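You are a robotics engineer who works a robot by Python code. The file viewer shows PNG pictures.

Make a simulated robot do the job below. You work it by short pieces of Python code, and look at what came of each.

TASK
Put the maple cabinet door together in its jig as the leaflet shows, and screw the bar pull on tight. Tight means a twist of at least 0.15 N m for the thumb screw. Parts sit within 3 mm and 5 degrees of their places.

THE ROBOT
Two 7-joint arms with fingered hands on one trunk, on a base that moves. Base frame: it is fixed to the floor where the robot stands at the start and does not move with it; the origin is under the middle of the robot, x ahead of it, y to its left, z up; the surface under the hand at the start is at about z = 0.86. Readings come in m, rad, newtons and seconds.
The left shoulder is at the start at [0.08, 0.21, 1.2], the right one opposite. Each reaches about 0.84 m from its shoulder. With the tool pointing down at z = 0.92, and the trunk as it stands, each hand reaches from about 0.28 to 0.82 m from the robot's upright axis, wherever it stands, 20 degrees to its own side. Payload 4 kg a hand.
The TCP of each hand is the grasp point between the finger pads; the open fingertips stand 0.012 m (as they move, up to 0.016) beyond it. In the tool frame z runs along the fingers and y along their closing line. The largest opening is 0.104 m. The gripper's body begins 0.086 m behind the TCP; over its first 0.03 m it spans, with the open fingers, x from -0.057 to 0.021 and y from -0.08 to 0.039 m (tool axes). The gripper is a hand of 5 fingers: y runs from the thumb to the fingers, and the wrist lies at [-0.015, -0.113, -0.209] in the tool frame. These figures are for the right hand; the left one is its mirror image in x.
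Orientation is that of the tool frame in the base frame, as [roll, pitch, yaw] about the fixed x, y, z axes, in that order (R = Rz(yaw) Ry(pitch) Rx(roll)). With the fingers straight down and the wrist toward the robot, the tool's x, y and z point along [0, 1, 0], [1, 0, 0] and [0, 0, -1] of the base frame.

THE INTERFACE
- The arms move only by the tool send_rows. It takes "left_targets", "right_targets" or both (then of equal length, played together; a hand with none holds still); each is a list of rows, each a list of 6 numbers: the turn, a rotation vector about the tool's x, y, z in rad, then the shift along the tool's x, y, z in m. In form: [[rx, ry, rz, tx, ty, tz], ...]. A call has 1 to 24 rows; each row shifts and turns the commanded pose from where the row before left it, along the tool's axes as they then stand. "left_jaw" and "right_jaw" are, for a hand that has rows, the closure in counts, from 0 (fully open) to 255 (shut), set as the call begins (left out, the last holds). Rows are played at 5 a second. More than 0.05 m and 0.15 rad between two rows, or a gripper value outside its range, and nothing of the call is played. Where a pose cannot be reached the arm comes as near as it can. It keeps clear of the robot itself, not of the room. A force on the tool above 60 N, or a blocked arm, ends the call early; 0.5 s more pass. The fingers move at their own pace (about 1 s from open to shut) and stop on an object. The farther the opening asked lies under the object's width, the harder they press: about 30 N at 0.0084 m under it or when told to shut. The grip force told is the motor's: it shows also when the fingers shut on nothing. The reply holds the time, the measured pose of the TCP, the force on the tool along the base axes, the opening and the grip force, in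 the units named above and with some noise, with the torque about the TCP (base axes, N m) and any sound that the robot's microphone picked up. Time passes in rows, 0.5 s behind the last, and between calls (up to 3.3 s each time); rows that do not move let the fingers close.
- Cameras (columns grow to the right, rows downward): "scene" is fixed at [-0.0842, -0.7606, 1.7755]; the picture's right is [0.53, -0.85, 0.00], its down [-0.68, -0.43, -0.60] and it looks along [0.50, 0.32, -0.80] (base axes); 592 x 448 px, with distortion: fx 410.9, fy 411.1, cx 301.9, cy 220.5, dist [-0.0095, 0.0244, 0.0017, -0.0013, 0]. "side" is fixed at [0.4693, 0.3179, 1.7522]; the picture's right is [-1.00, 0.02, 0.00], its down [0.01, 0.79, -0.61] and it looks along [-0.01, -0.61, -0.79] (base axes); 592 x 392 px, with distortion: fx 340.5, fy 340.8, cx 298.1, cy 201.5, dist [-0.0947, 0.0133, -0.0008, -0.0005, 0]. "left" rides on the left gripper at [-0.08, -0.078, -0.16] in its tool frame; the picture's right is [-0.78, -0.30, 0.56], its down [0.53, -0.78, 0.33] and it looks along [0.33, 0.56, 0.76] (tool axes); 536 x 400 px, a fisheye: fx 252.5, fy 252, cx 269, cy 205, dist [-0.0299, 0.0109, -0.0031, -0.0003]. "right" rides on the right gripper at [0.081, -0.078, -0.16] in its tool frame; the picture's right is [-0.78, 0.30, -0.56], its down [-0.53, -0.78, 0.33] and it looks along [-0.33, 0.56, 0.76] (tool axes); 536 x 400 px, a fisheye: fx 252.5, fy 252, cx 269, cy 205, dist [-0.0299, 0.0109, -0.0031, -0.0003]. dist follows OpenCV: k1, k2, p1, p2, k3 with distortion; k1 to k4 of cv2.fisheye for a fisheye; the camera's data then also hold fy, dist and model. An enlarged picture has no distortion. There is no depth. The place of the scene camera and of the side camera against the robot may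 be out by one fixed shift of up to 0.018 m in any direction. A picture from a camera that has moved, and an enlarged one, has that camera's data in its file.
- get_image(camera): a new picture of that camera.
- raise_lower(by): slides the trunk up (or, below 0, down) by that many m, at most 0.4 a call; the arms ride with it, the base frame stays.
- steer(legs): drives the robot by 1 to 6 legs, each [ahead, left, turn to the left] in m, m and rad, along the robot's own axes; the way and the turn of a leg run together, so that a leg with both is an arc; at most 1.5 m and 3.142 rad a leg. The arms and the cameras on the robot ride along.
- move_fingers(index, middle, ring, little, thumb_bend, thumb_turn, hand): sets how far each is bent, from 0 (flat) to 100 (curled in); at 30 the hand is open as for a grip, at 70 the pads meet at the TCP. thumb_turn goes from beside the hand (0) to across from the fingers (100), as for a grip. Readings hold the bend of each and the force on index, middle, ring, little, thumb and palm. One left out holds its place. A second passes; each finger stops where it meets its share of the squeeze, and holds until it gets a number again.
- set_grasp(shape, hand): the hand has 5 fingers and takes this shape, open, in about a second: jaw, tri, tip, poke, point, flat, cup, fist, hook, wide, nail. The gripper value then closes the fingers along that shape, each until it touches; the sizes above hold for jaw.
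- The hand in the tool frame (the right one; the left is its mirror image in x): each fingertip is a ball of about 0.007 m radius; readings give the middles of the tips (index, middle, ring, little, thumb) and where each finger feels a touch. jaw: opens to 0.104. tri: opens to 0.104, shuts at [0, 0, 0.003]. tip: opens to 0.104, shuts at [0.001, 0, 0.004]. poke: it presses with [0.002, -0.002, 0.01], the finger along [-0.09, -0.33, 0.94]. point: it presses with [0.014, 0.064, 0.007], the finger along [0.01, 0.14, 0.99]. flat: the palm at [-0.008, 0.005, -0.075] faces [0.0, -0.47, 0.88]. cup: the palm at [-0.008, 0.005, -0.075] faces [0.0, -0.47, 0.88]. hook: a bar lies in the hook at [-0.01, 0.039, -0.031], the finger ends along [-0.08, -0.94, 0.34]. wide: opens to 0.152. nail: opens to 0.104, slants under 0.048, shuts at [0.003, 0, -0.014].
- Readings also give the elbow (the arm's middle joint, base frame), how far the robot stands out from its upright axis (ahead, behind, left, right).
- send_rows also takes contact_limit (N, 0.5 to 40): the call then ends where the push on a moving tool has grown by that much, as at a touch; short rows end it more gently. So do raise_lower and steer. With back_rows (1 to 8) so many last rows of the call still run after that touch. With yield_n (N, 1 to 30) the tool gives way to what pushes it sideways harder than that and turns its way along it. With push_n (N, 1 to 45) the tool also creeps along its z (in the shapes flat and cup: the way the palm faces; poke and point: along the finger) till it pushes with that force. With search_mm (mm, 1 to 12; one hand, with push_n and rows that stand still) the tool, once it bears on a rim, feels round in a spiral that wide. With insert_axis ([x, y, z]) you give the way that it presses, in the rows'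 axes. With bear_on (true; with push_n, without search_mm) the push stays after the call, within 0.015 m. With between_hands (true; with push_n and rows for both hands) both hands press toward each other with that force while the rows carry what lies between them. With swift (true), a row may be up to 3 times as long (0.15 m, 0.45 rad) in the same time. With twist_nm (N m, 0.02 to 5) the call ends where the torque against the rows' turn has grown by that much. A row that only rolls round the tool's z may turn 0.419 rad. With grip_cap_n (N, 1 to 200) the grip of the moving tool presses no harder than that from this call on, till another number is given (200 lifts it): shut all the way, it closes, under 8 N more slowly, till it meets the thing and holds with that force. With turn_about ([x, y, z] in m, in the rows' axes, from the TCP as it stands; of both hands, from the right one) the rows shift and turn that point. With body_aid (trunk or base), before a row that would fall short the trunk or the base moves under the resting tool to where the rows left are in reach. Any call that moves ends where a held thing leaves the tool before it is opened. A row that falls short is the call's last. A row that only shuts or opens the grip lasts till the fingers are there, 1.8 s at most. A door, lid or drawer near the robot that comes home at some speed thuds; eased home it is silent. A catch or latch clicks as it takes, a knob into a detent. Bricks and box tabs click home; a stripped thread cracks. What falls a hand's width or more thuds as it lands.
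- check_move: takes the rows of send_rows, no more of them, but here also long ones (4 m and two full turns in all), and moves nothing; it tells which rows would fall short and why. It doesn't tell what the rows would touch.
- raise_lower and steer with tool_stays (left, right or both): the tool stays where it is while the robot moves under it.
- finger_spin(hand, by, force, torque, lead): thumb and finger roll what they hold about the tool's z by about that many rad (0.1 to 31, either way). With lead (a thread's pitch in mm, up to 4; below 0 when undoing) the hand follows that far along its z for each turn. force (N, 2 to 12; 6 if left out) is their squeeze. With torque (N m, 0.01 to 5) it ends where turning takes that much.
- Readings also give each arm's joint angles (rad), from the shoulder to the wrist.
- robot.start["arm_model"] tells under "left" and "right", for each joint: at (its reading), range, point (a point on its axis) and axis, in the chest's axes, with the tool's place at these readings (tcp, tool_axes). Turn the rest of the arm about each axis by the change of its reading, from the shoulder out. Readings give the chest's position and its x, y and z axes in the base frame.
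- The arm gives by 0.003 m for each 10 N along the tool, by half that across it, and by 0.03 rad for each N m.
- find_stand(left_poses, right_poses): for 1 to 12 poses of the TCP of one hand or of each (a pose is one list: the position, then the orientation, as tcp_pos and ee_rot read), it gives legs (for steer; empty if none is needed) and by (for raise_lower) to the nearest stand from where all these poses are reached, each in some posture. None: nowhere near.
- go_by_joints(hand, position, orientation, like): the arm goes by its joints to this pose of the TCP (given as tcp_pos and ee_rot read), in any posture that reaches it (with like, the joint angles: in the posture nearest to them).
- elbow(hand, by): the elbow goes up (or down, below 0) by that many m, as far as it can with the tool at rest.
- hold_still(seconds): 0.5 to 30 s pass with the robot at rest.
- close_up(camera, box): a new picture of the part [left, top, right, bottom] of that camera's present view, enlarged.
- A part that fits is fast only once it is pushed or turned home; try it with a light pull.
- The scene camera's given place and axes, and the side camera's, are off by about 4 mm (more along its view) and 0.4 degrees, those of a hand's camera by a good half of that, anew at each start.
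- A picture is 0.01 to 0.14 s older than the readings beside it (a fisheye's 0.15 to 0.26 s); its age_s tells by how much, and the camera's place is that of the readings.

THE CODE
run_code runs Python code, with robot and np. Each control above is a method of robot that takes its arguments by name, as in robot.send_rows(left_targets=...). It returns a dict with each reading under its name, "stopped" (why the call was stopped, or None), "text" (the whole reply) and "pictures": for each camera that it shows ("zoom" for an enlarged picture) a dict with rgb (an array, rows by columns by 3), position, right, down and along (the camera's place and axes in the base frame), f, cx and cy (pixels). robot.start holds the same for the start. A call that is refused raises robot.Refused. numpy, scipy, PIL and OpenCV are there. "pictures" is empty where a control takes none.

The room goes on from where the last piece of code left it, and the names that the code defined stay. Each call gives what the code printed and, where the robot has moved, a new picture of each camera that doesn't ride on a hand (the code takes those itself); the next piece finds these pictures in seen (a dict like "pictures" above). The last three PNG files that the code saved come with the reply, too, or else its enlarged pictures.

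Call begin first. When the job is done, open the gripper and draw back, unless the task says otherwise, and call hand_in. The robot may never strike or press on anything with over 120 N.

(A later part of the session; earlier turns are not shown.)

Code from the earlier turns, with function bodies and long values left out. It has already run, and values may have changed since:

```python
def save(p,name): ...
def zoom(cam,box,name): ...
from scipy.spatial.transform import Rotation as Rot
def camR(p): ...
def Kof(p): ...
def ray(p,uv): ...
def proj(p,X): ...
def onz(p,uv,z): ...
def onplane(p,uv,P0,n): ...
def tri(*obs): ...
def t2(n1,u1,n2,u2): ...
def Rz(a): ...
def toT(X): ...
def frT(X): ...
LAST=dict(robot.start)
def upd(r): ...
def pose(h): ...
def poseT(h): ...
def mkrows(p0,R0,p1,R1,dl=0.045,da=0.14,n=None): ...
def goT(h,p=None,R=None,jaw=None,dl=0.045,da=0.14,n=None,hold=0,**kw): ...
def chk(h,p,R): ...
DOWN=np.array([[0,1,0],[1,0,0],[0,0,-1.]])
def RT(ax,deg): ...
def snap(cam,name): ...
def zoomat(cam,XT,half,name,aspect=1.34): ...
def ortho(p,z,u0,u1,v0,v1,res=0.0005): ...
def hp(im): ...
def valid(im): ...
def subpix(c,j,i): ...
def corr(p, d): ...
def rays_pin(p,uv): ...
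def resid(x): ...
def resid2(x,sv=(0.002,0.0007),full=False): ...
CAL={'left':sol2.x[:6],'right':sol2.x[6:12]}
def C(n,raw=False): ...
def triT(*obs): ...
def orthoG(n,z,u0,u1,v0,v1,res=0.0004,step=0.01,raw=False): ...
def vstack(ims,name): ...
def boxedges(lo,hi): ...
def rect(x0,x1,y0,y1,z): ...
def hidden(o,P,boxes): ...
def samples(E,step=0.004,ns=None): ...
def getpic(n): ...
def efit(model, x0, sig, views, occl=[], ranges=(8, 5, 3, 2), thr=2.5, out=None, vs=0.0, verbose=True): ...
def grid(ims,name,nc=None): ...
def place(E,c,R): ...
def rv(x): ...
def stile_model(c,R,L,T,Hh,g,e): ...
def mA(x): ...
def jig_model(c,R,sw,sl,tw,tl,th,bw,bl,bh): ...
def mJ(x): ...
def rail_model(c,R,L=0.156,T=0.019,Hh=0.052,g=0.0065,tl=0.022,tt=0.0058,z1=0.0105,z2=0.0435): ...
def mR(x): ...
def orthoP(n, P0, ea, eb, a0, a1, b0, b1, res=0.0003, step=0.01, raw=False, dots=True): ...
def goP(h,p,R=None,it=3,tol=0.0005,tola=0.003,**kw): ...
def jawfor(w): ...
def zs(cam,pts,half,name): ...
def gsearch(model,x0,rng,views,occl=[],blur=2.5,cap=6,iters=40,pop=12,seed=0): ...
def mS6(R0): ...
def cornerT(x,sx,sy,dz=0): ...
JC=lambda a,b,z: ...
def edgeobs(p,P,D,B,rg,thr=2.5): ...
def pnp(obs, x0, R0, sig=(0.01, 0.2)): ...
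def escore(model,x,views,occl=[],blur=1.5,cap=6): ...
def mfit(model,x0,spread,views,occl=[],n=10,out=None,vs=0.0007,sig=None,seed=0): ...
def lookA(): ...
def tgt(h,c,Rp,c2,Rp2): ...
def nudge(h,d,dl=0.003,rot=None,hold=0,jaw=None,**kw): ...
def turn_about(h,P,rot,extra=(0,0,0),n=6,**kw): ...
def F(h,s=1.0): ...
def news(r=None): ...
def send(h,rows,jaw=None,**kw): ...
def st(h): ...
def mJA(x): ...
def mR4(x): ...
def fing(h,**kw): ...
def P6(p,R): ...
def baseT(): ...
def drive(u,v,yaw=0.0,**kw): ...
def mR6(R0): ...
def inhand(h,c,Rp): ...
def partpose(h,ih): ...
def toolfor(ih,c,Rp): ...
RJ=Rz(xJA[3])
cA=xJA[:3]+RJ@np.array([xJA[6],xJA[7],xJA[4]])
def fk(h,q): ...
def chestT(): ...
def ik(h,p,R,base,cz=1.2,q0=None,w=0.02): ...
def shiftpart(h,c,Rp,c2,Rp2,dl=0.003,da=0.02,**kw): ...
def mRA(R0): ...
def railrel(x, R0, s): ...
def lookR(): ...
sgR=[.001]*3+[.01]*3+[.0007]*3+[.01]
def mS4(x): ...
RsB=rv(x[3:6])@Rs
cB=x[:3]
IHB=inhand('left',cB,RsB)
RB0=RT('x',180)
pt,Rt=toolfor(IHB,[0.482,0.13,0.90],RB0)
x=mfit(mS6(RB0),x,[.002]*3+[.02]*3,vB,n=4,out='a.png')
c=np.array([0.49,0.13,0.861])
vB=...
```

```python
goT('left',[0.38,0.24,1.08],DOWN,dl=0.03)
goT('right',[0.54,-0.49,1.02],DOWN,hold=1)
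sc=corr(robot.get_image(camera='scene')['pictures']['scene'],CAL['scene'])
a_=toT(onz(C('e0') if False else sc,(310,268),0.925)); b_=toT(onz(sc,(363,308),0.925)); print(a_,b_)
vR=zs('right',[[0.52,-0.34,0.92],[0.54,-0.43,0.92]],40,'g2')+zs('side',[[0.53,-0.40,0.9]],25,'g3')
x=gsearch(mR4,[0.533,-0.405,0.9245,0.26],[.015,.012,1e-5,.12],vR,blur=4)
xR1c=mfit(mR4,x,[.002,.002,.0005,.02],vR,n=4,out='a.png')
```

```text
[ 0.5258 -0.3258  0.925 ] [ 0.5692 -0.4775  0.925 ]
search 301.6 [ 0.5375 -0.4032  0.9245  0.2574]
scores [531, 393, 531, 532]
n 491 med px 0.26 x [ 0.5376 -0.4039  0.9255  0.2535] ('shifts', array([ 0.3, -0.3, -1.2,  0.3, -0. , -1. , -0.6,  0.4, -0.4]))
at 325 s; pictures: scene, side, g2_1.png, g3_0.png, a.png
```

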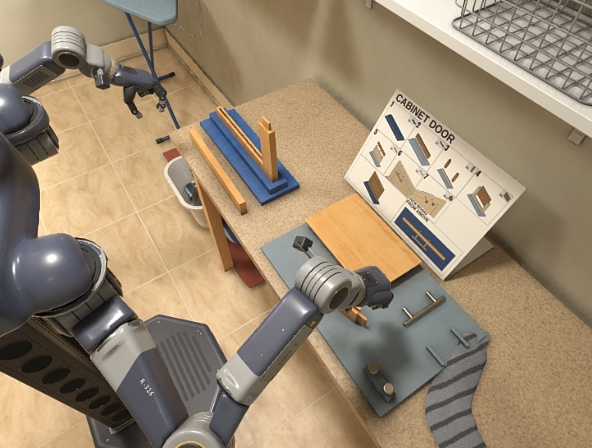

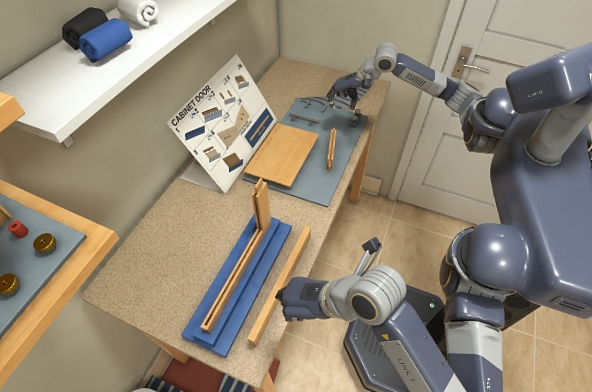

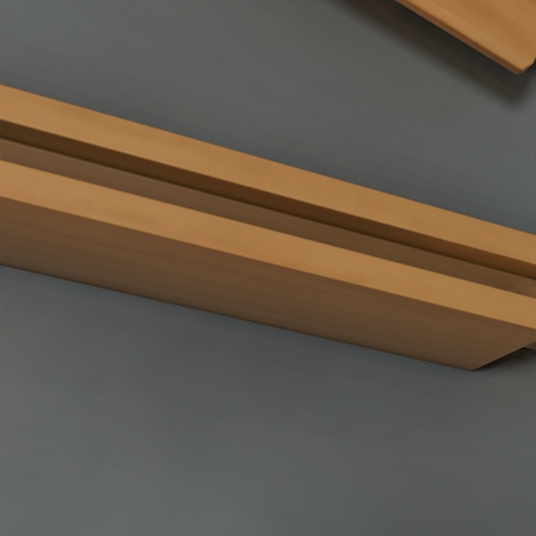

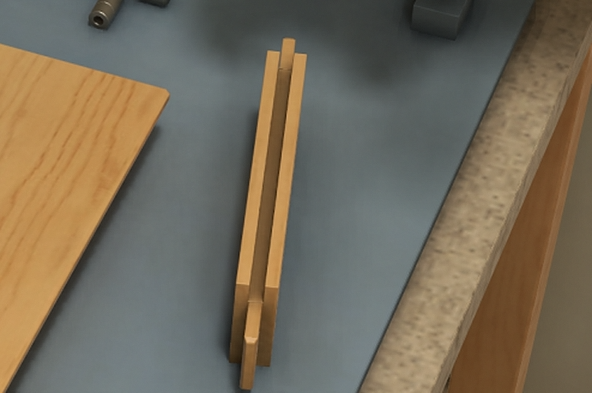

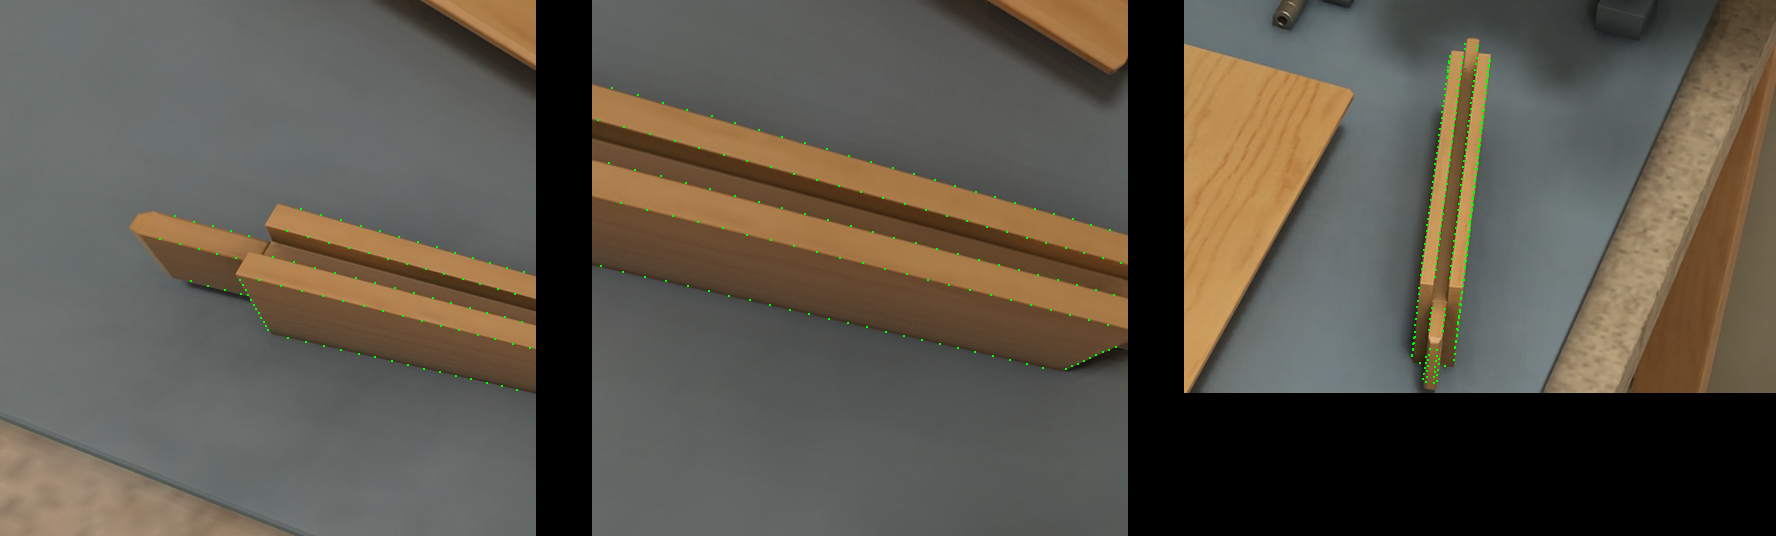

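```python
a=-40
Rr=Rz(xR1c[3]); Rp=Rr@RT('x',a)@DOWN; pp=xR1c[:3]+Rr@np.array([0.001,0.002,0]); pp[2]=0.906
print(ik('right',pp,Rp,baseT())[:3]); c=chk('right',pp+[0,0,0.05],Rp)['text']; print(c)
if c.startswith('every'):
    goT('right',pp+[0,0,0.05],Rp,dl=0.03,da=0.1,jaw=150); st('right'); print(LAST['right_joint angles'])
    goT('right',pp,Rp,dl=0.008,contact_limit=4); st('right')
zoomat('right',pp,70,'g0',1.0); zoomat('scene',pp,35,'g1',1.3)
```

```text
(array([ 0.8375,  0.3998, -1.0006,  1.8574, -0.2141, -1.3456, -0.2698]), np.float64(0.00042060457003638234), np.float64(0.6614883402436311))
every row is in reach
right fingertips at the last pose, as now bent (base frame): [[0.354, -0.59, 0.948], [0.351, -0.603, 0.959], [0.321, -0.571, 1.016], [0.319, -0.576, 1.028], [0.295, -0.586, 0.955]]
R [ 0.5396 -0.4025  0.9577] y [0.969 0.248 0.   ] z [ 0.161 -0.628 -0.762] F [ 0.5  0.4 -0.2] M [-0.02  0.05 -0.03] op 0.0419 g 0.0 [0.0, 0.1, 0.0, 0.0, 0.0, 0.1] 
[1.037, 1.251, -1.66, 1.948, 0.337, -1.44, 0.471]
R [ 0.5356 -0.3993  0.9047] y [ 0.969  0.246 -0.001] z [ 0.156 -0.616 -0.772] F [ 0.4  0.4 -0.6] M [-0.   -0.01  0.01] op 0.0419 g 0.1 [0.1, 0.0, 0.0, 0.1, 0.0, 0.1]
at 329 s; pictures: scene, side, g0.png, g1.png
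```

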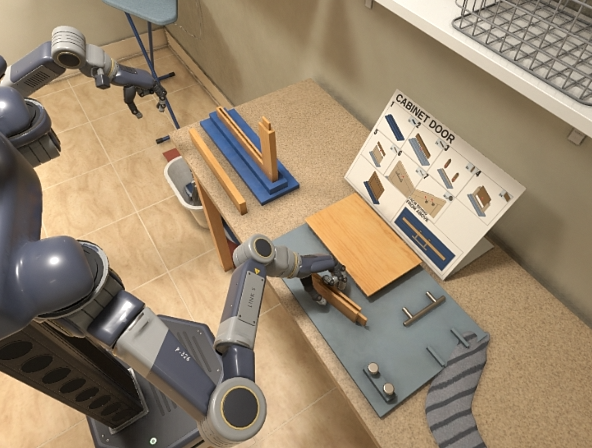

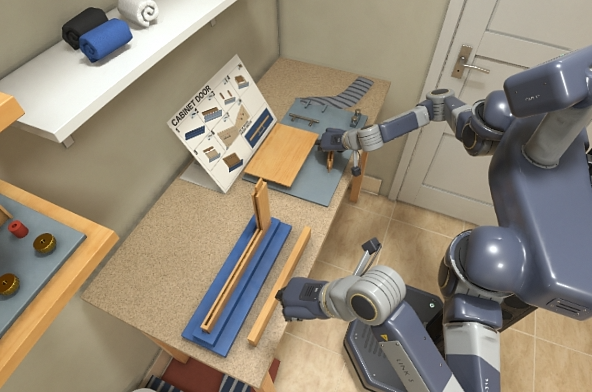

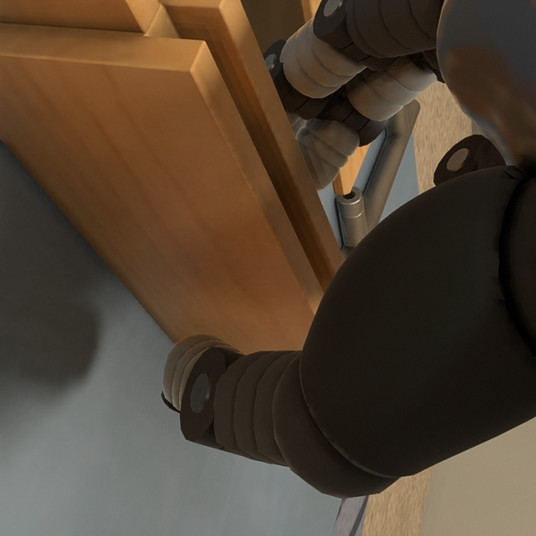

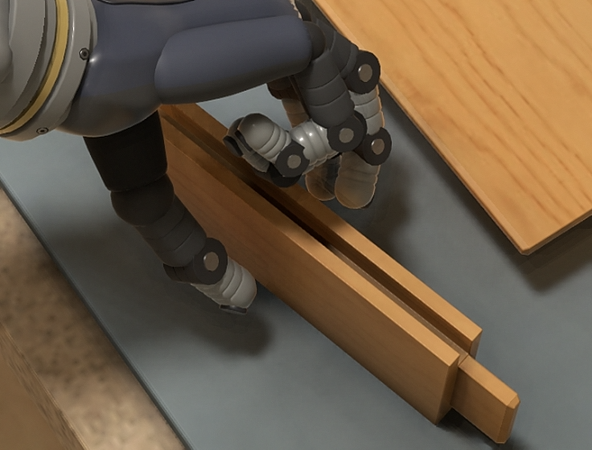

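```python
nudge('right',[0.002,-0.001,0.001])
send('right',[[0.]*6]*2,jaw=195,grip_cap_n=18); send('right',[[0.]*6]*4,jaw=255,grip_cap_n=18); st('right')
IH=inhand('right',np.r_[xR1c[:2],0.9245],Rz(xR1c[3]))
nudge('right',[0,0,0.02],dl=0.004); st('right')
nudge('right',[-0.02,0,0.11],dl=0.015)
RrL=RJ@RT('x',90); cL=cA+RJ@np.array([0,0.1277,0.0778])
pt,Rt=toolfor(IH,cL+[0,0,0.05],RrL); print(pt,Rt)
goT('right',[0.45,-0.16,1.10],Rt,dl=0.02,da=0.08); st('right')
for b in[(0.0,0.2,0),(0.05,0.2,0),(0.05,0.3,0),(0.0,0.3,0)]:
    q,e,mg,P_=ik('right',pt,Rt,b); print(b,q.round(2),round(e,3),round(mg,2),P_[3].round(2),P_[5].round(2))
```

```text
R [ 0.5392 -0.402   0.9071] y [ 0.969  0.248 -0.002] z [ 0.156 -0.615 -0.773] F [-0.2 -0.1  0.6] M [-0.01  0.02  0.  ] op 0.0175 g 18.3 [8.5, 5.8, 0.1, 0.0, 14.4, 0.0] 
R [ 0.5392 -0.4016  0.9263] y [ 0.969  0.246 -0.   ] z [ 0.156 -0.616 -0.772] F [ 0.  -0.8 -0.1] M [ 0.   -0.01  0.03] op 0.0175 g 18.5 [9.2, 5.4, 0.0, 0.0, 14.5, 0.0] 
[0.6068 0.3009 1.0634] [[-0.0034  1.     -0.0089]
 [ 0.6342  0.009   0.7731]
 [ 0.7732 -0.003  -0.6342]]
R [ 0.4487 -0.1603  1.0994] y [1.   0.01 0.  ] z [-0.007  0.773 -0.635] F [ 0.5  0.2 -0.4] M [ 0.    0.02 -0.01] op 0.0158 g 17.9 [10.1, 5.0, 0.0, 0.1, 14.9, 0.0] 
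(0.0, 0.2, 0) [ 0.22  1.08 -0.95  1.37  0.88 -0.96  1.15] 0.0 1.05 [ 0.33 -0.08  1.05] [0.5  0.13 1.18]
(0.05, 0.2, 0) [ 0.3   1.04 -1.03  1.58  0.8  -1.01  1.3 ] 0.0 0.98 [ 0.36 -0.1   1.04] [0.5  0.13 1.18]
(0.05, 0.3, 0) [ 0.63  1.05 -1.11  1.68  1.05 -0.99  1.11] 0.0 0.88 [ 0.32 -0.07  1.04] [0.5  0.13 1.18]
(0.0, 0.3, 0) [ 0.52  1.08 -1.02  1.46  1.11 -0.97  0.96] 0.0 1.04 [ 0.29 -0.05  1.05] [0.5  0.13 1.18]
at 341 s; pictures: scene, side
```

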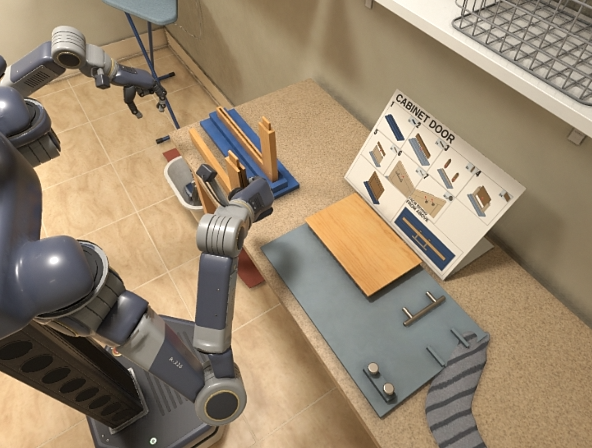

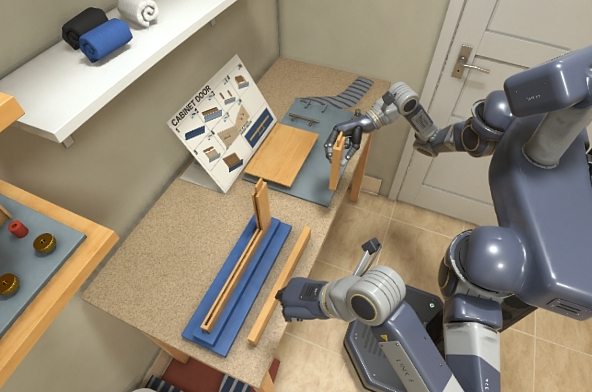

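```python
drive(0.0,0.22)
goT('right',pt,Rt,dl=0.02,hold=2); st('right')
RL=RT('z',-55)@RT('y',-25)@DOWN; pL=[0.47,0.47,1.0]
c=chk('left',pL,RL)['text']; print(c)
if c.startswith('every'): goT('left',pL,RL,dl=0.03,da=0.1,hold=2); st('left')
def lookL(dz=0):
    return zs('left',[cL+[0,0.026,-0.075],cL+[0,0.026,0.0+dz]],36,'g5')+zs('right',[cL+[0,0.01,0.07+dz]],45,'g2')+zs('side',[cL+[0,0.026,-0.02]],40,'g3')+zs('scene',[cL+[0,0.026,0.0]],38,'g4')
vR=lookL(0.05); c,Rp_=partpose('right',IH)
x=gsearch(mR6(RrL),np.r_[c,Rot.from_matrix(Rp_@RrL.T).as_rotvec()],[.004]*3+[.08]*3,vR,blur=4,iters=40)
x=mfit(mR6(RrL),x,[.002]*3+[.02]*3,vR,n=6,out='a.png'); print(c)
```

```text
base [ 0.0034  0.222  -0.0061]
R [0.6064 0.2993 1.0624] y [1.    0.003 0.   ] z [-0.002  0.771 -0.636] F [ 0.1  0.4 -1.3] M [ 0.   -0.01 -0.04] op 0.016 g 18.6 [10.5, 5.2, 0.0, 0.1, 15.8, 0.0] 
every row is in reach
left fingertips at the last pose, as now bent (base frame): [[0.619, 0.205, 1.008], [0.635, 0.208, 1.008], [0.641, 0.267, 1.048], [0.651, 0.272, 1.053], [0.617, 0.258, 0.984]]
L [0.4696 0.4683 1.0009] y [ 0.524 -0.737  0.426] z [ 0.25  -0.346 -0.904] F [-0.1  0.3 -0.7] M [-0.   -0.01  0.02] op 0.0411 g 0.0 [0.0, 0.0, 0.1, 0.0, 0.0, 0.1] 
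search 279.8 [ 0.6091  0.2833  1.0601 -0.0065  0.014   0.0572]
scores [456, 390, 456, 456, 454, 456]
n 525 med px 0.32 x [ 0.6105  0.2831  1.0602 -0.0098  0.0066  0.0791] ('shifts', array([-0.3,  0.2,  0.2, -0.4, -0.1,  0. , -1.1, -0.2, -0.4,  1.1, -0. ,  0.3,  0.7,  0.1, -0.2]))
[0.6051 0.2832 1.0604]
at 351 s; pictures: scene, side, g3_0.png, g4_0.png, a.png
```

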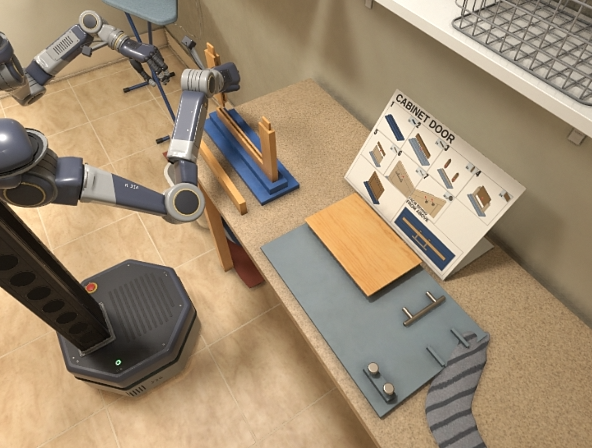

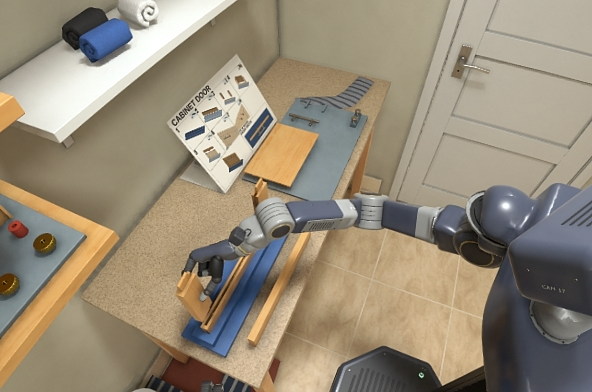

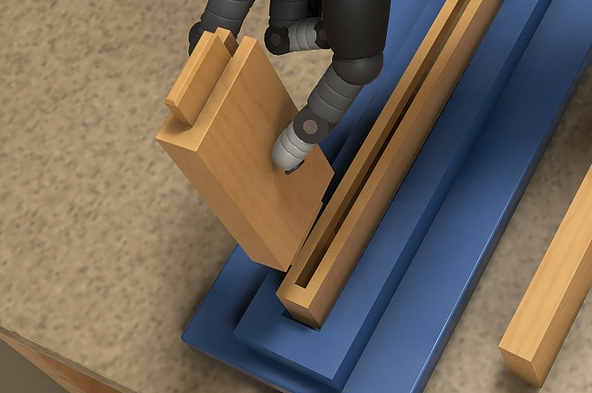

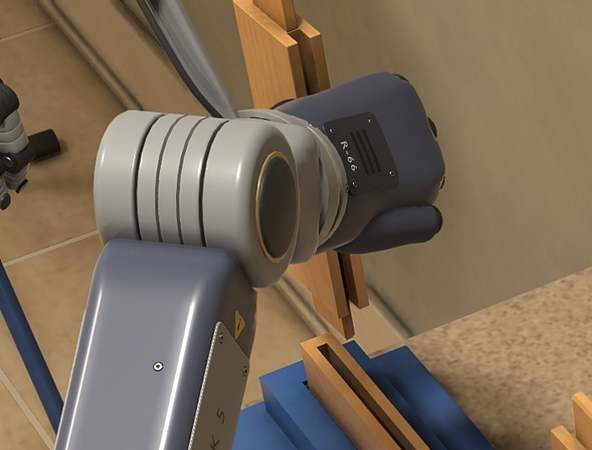

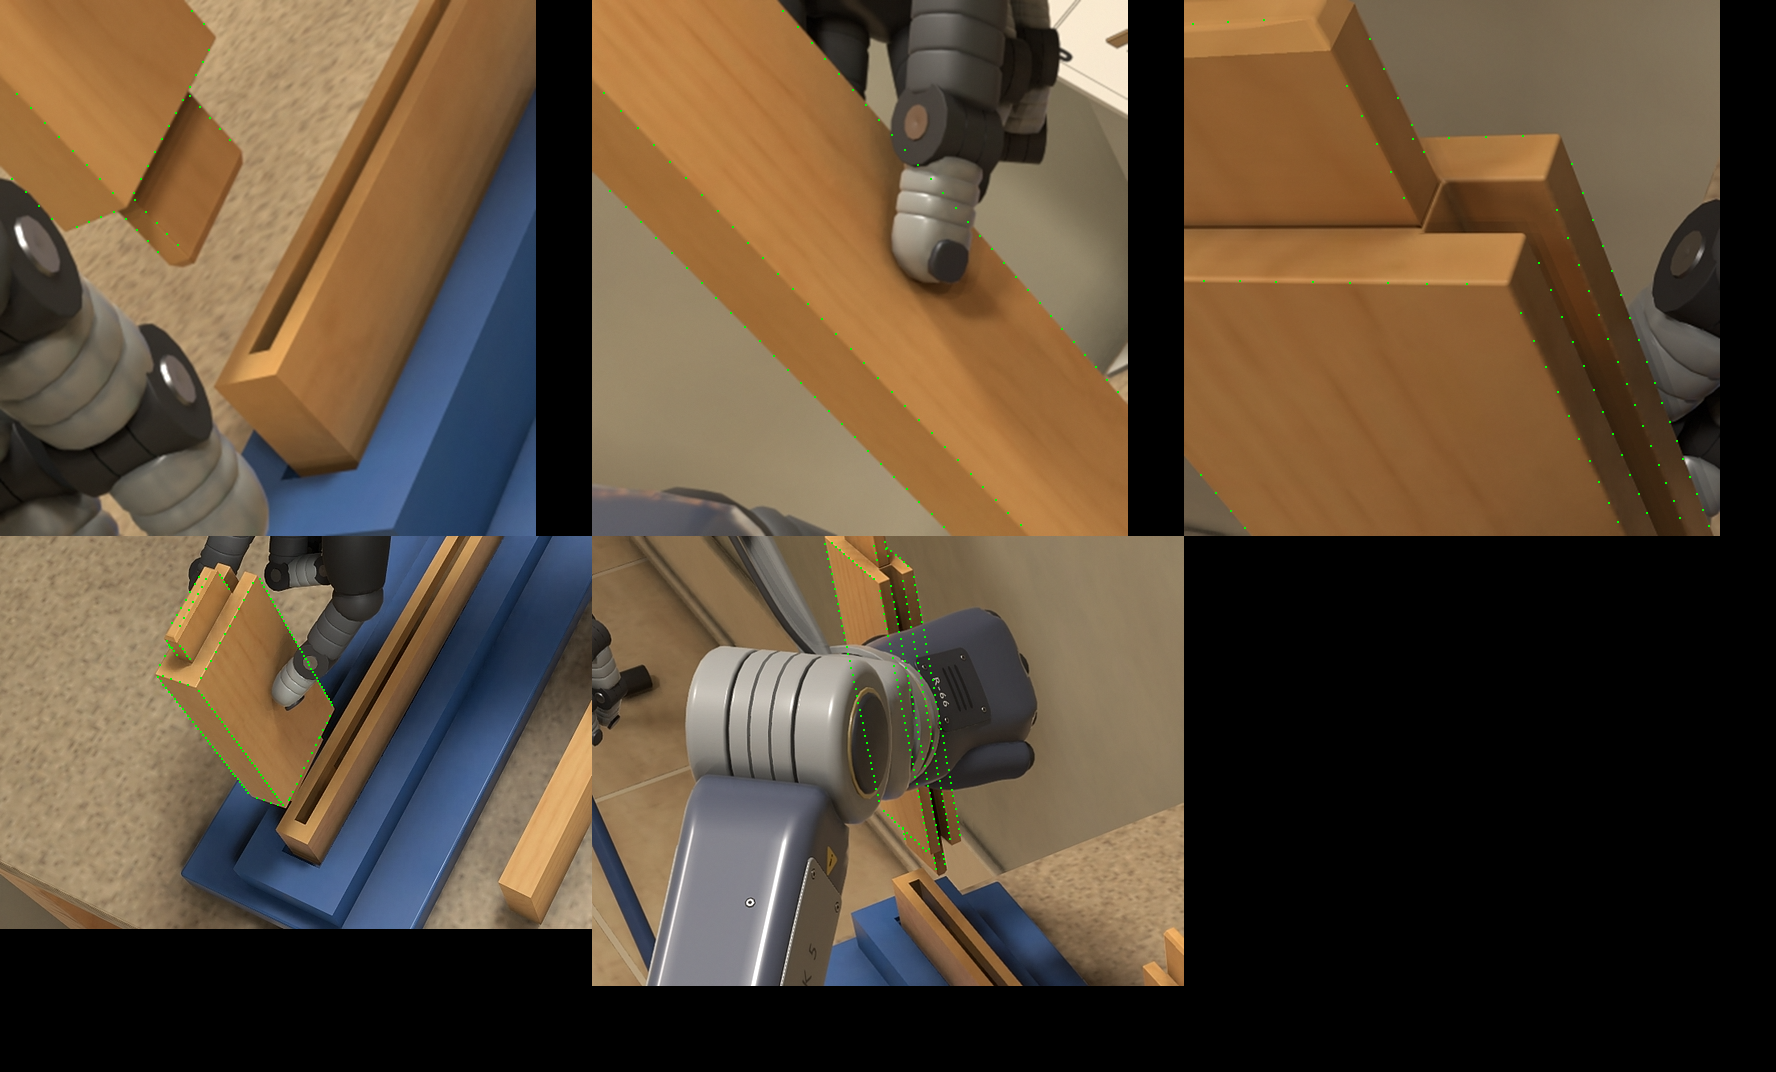

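```python
shiftpart('right',x[:3],rv(x[3:6])@RrL,cL+[0,0.0,0.0295],RrL,hold=3); st('right')
vR=lookL(0.03)
x=mfit(mRA(RrL),np.r_[cL+[0,0,0.0295],0,0,0,0,0.001,0,0],sgR,vR,n=5,out='a.png'); d=railrel(x,RrL,-1)
```

```text
R [0.6029 0.3024 1.0437] y [ 0.998 -0.07   0.002] z [ 0.055  0.776 -0.628] F [-0.2  1.1 -1.1] M [-0.02 -0.01  0.01] op 0.016 g 17.6 [10.6, 5.2, 0.0, 0.1, 15.7, 0.0] 
scores [776, 780, 782, 783, 783]
n 857 med px 0.27 x [ 0.6055  0.2849  1.0408  0.0011  0.0022 -0.0006  0.0001  0.0009 -0.0011 -0.0085] ('shifts', array([-0.1,  0.2,  0.3, -0.2, -0.2, -0. , -0.8,  0.3, -0.3,  0.3, -0.6,  0.4,  0.6,  0.9, -0.3]))
tip-mouth mm [0.38 0.63 5.48] rot [ 0.0011  0.0022 -0.0006]
at 353 s; pictures: scene, side, g3_0.png, g4_0.png, a.png
```

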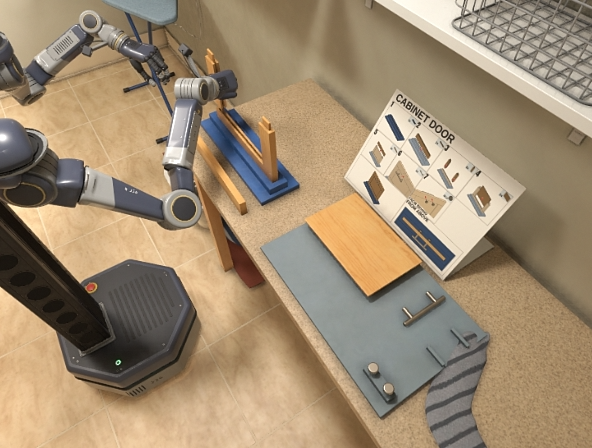

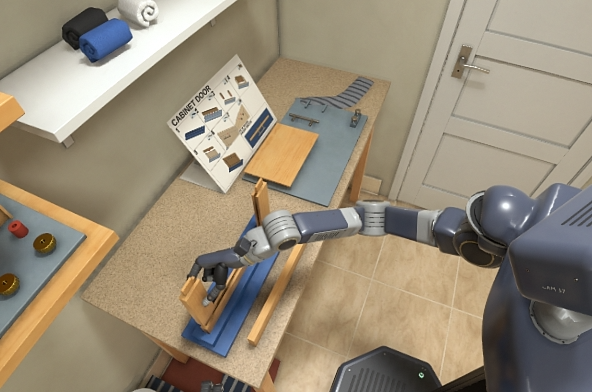

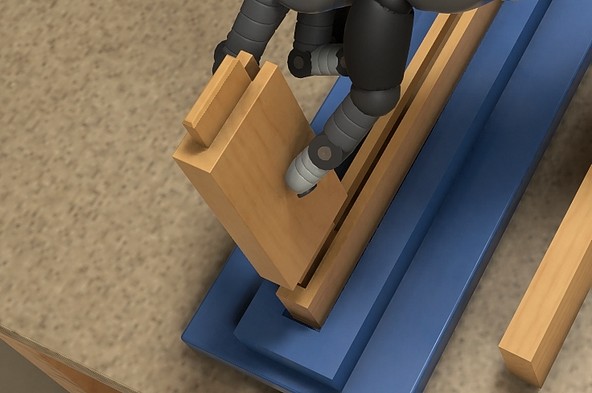

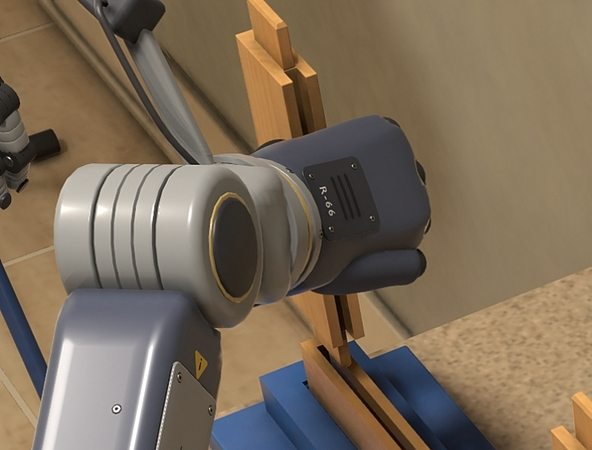

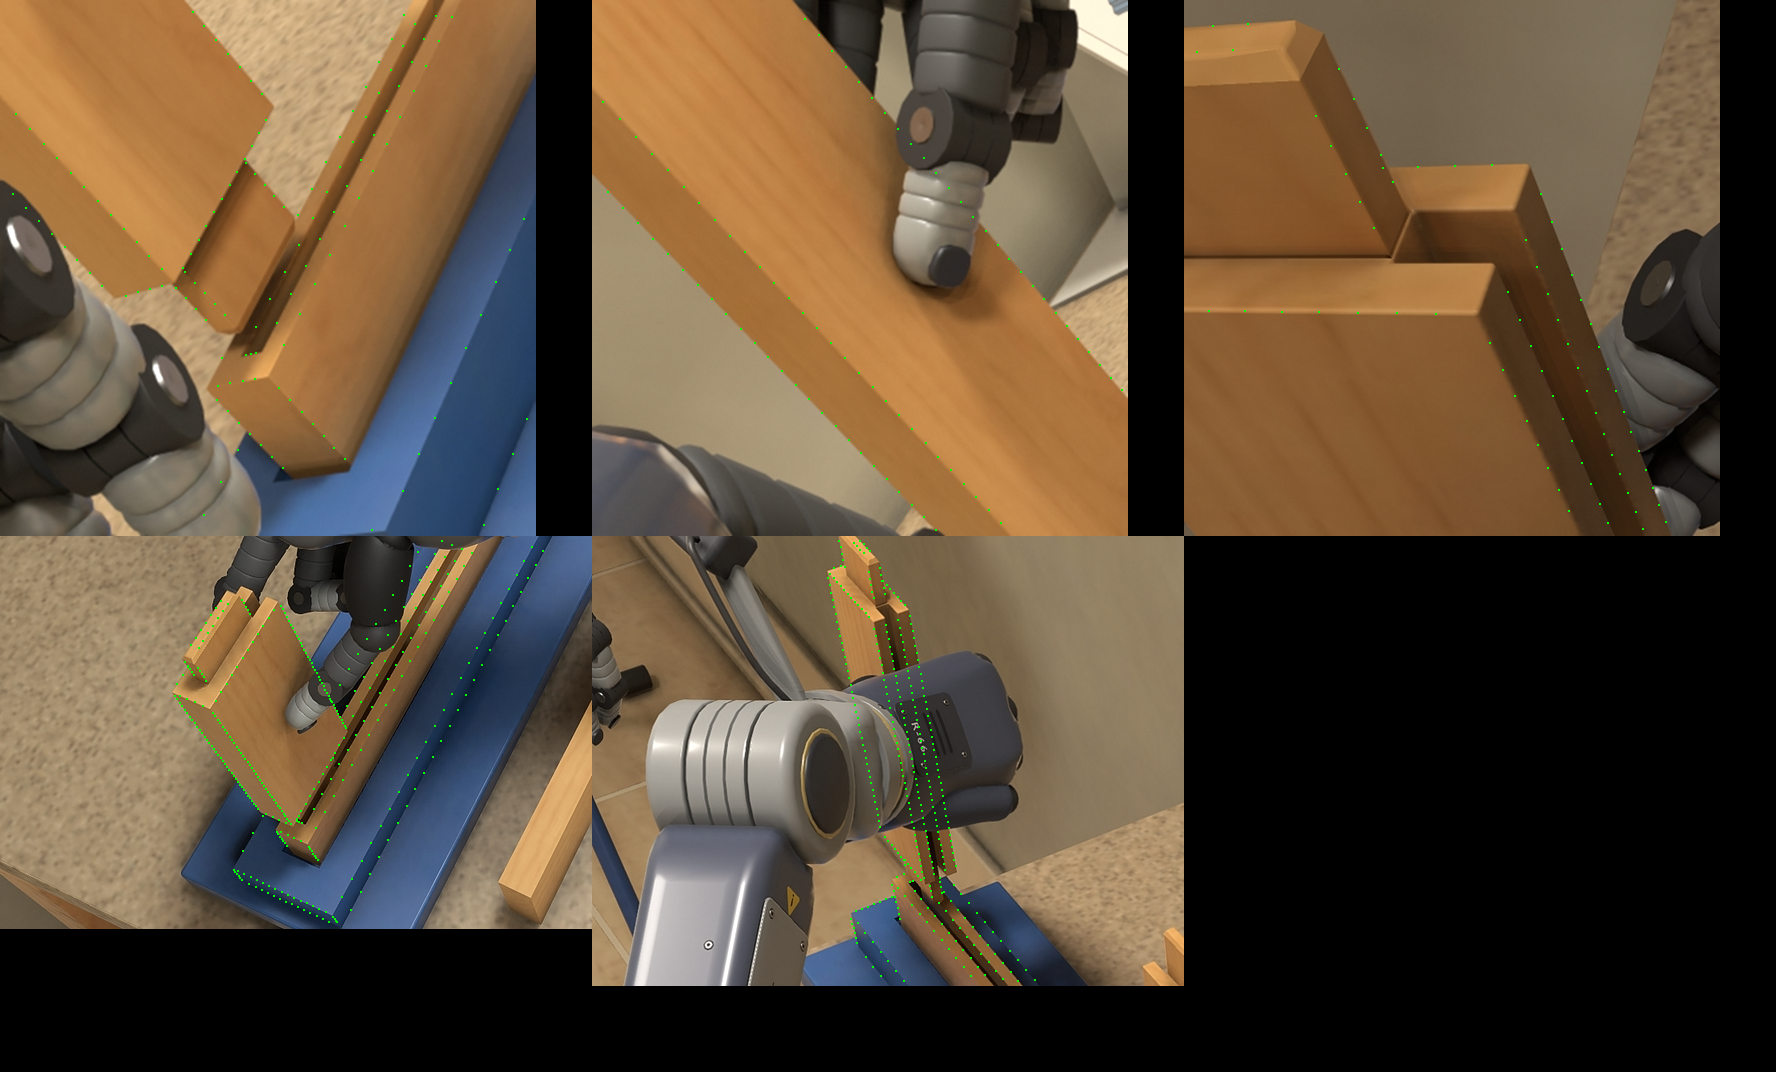

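```python
nudge('right',[-0.0004,-0.0009,0])
zs0=poseT('right')[0][2]
for i in range(9):
    nudge('right',[0,0,-0.004],dl=0.001,contact_limit=6); st('right')
    if LAST['stopped'] or toT(LAST['right_ft_force'])[2]>6: break
vR=lookL(0.0); x0=x.copy(); x0[2]+=poseT('right')[0][2]-zs0; x0[1]-=0.0009
x=mfit(mRA(RrL),x0,sgR,vR,n=3,out='a.png'); d=railrel(x,RrL,-1)
```

```text
R [0.601  0.3013 1.0413] y [ 0.998 -0.07   0.004] z [ 0.057  0.776 -0.628] F [ 0.7  0.4 -1.8] M [ 0.03  0.   -0.01] op 0.0159 g 18.6 [10.2, 5.2, 0.0, 0.0, 15.5, 0.0] 
R [0.6014 0.3007 1.0378] y [ 0.998 -0.07   0.002] z [ 0.055  0.776 -0.628] F [ 0.2 -0.  -1.2] M [0.   0.02 0.  ] op 0.0159 g 17.9 [10.3, 5.1, 0.0, 0.0, 15.4, 0.1] 
R [0.6017 0.3004 1.0336] y [ 0.998 -0.07   0.002] z [ 0.055  0.776 -0.628] F [-0.1  0.2 -0.8] M [0.02 0.01 0.02] op 0.0159 g 18.4 [10.4, 5.0, 0.0, 0.0, 15.5, 0.0] 
R [0.6029 0.301  1.03  ] y [ 0.998 -0.07   0.002] z [ 0.055  0.776 -0.628] F [-0.2  0.4 -0.7] M [-0.04  0.    0.02] op 0.0159 g 18.1 [10.5, 5.0, 0.1, 0.0, 15.6, 0.1] 
R [0.6029 0.3025 1.0252] y [ 0.998 -0.07   0.002] z [ 0.055  0.776 -0.628] F [-0.7 -0.7 -0.9] M [0.01 0.   0.01] op 0.0159 g 18.0 [10.4, 4.9, 0.0, 0.0, 15.6, 0.0] 
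R [0.6024 0.3018 1.0218] y [ 0.998 -0.07   0.002] z [ 0.055  0.776 -0.628] F [-0.2  0.1 -2. ] M [-0.03 -0.01  0.01] op 0.0159 g 18.0 [10.6, 5.1, 0.0, 0.1, 15.6, 0.1] 
R [0.6029 0.3016 1.0182] y [ 0.998 -0.07   0.002] z [ 0.055  0.776 -0.628] F [-0.5 -0.2 -0.8] M [-0.07 -0.02 -0.02] op 0.015 g 17.7 [10.2, 4.8, 0.0, 0.0, 15.2, 0.0] 
R [0.6025 0.3024 1.0134] y [ 0.998 -0.07   0.004] z [ 0.057  0.776 -0.628] F [-0.4 -0.7 -0.6] M [-0.03  0.03  0.01] op 0.0149 g 17.7 [10.3, 4.8, 0.0, 0.0, 15.2, 0.0] 
R [0.6029 0.3012 1.0109] y [ 0.998 -0.069  0.005] z [ 0.057  0.778 -0.626] F [ 0.3 -2.2  3.9] M [-0.01  0.02  0.03] op 0.0152 g 17.9 [10.9, 4.7, 0.0, 0.1, 15.7, 0.0] 
scores [654, 717, 724]
n 778 med px 0.31 x [ 0.6052  0.2845  1.0113 -0.0008  0.001  -0.0005  0.0001  0.0005 -0.001  -0.0131] ('shifts', array([-0.2,  0.3,  0.1, -0.2, -0.2, -0. , -0.7, -0.5, -0.1,  0.3, -0.1,  0.4,  0.3,  0.9, -0.1]))
tip-mouth mm [  0.18   0.34 -24.2 ] rot [-0.0008  0.001  -0.0005]
at 366 s; pictures: scene, side, g3_0.png, g4_0.png, a.png
```

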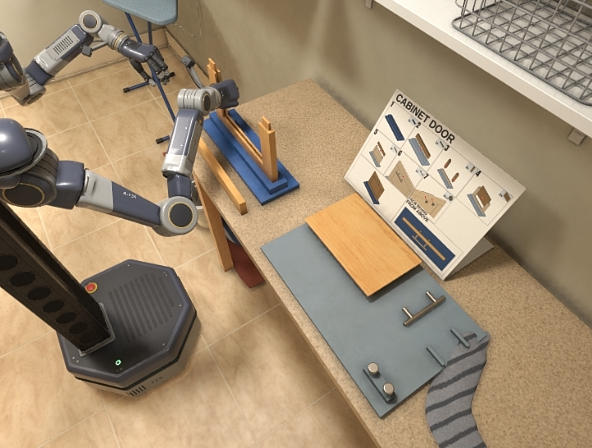

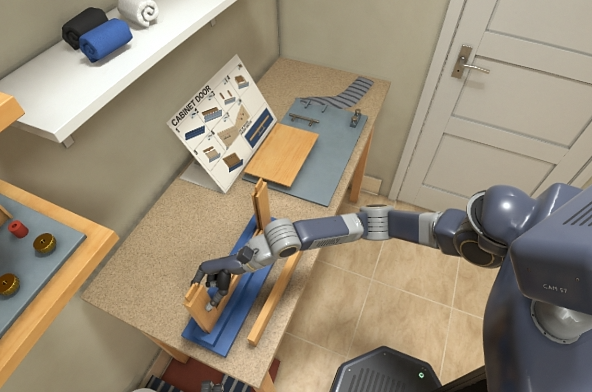

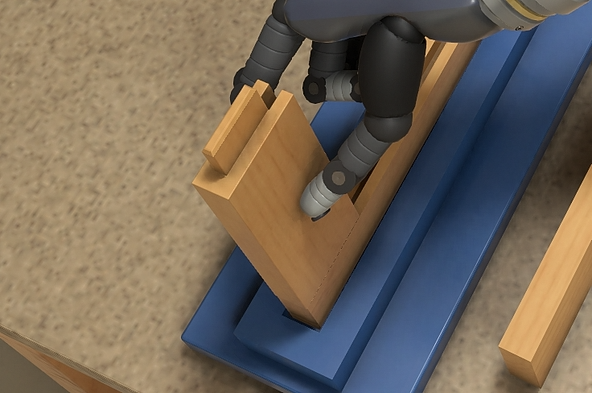

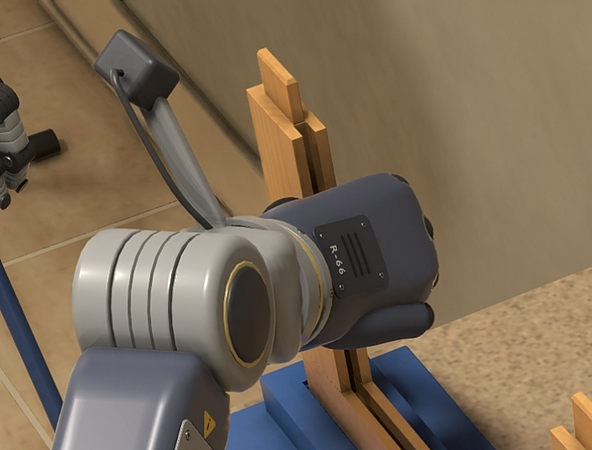

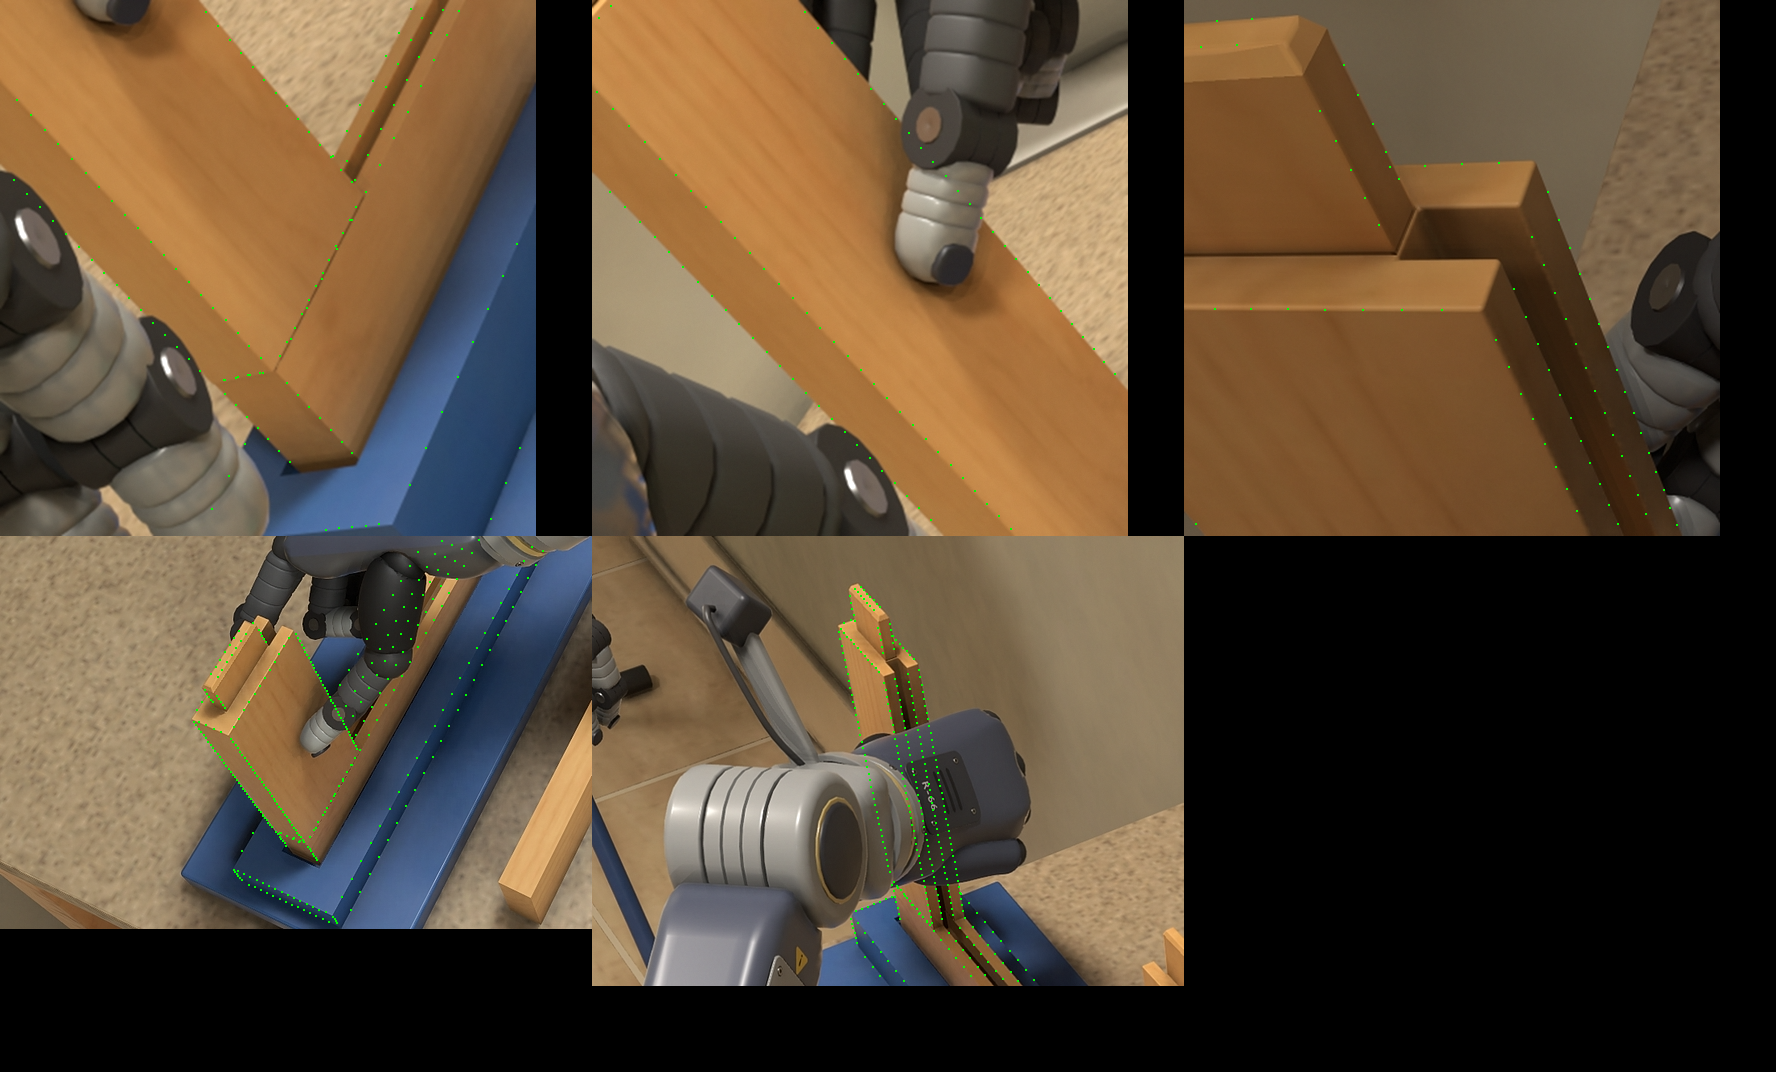

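```python
nudge('right',[0,0,-0.004],dl=0.001,contact_limit=8); st('right')
nudge('right',[0,0,0.005],dl=0.001); st('right')
send('right',[[0.]*6]*2,jaw=190); send('right',[[0.]*6]*1,jaw=140); st('right')
p,R=poseT('right'); goT('right',p-R[:,2]*0.07,R,dl=0.01)
vR=lookL(0.0); x=efit(mRA(RrL),x,sgR,vR,vs=0.0007); d=railrel(x,RrL,-1); xRL=x.copy()
p,R=poseT('right'); goT('right',p+[-0.16,-0.03,0.06],R,dl=0.02)
goT('right',[0.42,0.0,1.10],DOWN,dl=0.03,da=0.1)
goT('left',[0.33,0.52,1.12],DOWN,dl=0.03,da=0.1)
drive(0.0,-0.12)
goT('right',[0.62,-0.42,1.03],DOWN,hold=1)
vP=zs('right',[[0.61,-0.2,0.905],[0.77,-0.2,0.905]],36,'g2')+zs('side',[[0.69,-0.3,0.9]],42,'g3')
goT('right',[0.62,-0.58,1.03],DOWN,hold=1)
vP+=zs('right',[[0.61,-0.44,0.905],[0.77,-0.44,0.905]],30,'g6')+zs('scene',[[0.69,-0.3,0.9]],55,'g4')
# panel frame: x thickness, y length, z height; origin at the middle
def panel_model(c,R,L=0.272,Hh=0.173,T=0.0058,ch=0.003):
    lo,hi=[-T/2,-L/2,-Hh/2],[T/2,L/2,Hh/2]; E=[]
    for sx in(-T/2,T/2):
        for s in(-1,1):
            E.append((np.array([sx,-L/2+ch,s*Hh/2]),np.array([sx,L/2-ch,s*Hh/2]))); E.append((np.array([sx,s*L/2,-Hh/2+ch]),np.array([sx,s*L/2,Hh/2-ch])))
    return place(E,c,R),[(c,R,lo,hi)]
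RP0=RT('y',-90)
def mPf(x): return panel_model(x[:3],Rz(x[3])@RP0,*x[4:])
xP=mfit(mPf,[0.692,-0.319,0.902,0.008,0.272,0.173,0.0058],[.003,.003,.001,.01,.003,.003,.0004],vP,n=8,out='a.png')
```

```text
R [0.6008 0.3015 1.0126] y [ 0.998 -0.067  0.009] z [ 0.058  0.781 -0.622] F [ 1.1 -0.   8.8] M [0.01 0.03 0.01] op 0.0157 g 18.1 [10.9, 5.4, 0.0, 0.0, 15.8, 0.0] 
R [0.601  0.3017 1.0131] y [ 0.998 -0.067  0.005] z [ 0.055  0.778 -0.626] F [-0.9 -1.9  3.4] M [ 0.04  0.03 -0.01] op 0.0157 g 18.2 [10.6, 5.3, 0.1, 0.0, 15.9, 0.0] 
R [0.6014 0.3008 1.0131] y [ 0.998 -0.068  0.004] z [ 0.055  0.776 -0.628] F [-0.4 -0.7 -0.7] M [-0.04  0.    0.04] op 0.0448 g 0.0 [0.1, 0.1, 0.0, 0.1, 0.0, 0.1] 
n 885 med px 0.3 x [ 0.6049  0.2844  1.012  -0.0002  0.0042  0.0051 -0.0004  0.0004 -0.0004 -0.0092] ('shifts', array([-0. ,  0.9, -0.1, -0.4,  0.7,  0. , -1.7, -2.3,  1.3,  0.7,  0. ,  0.1,  0.7,  0.5, -0.4]))
tip-mouth mm [ -0.04   0.45 -24.1 ] rot [-0.0002  0.0042  0.0051]
base [ 0.0019 -0.1281 -0.0081]
scores [549, 545, 545, 544, 544, 545, 545, 544]
n 498 med px 0.21 x [ 0.6953 -0.3164  0.898   0.0064  0.273   0.1787  0.0052] ('shifts', array([-0.3, -0.5, -0.4,  0.7, -0.8,  0.1,  0.1,  0. ,  0.8,  0.3,  0.4,  0.1, -0.5,  0.3, -0.4, -0.3,  0.6, -0.2]))
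at 386 s; pictures: scene, side, g6_1.png, g4_0.png, a.png
```

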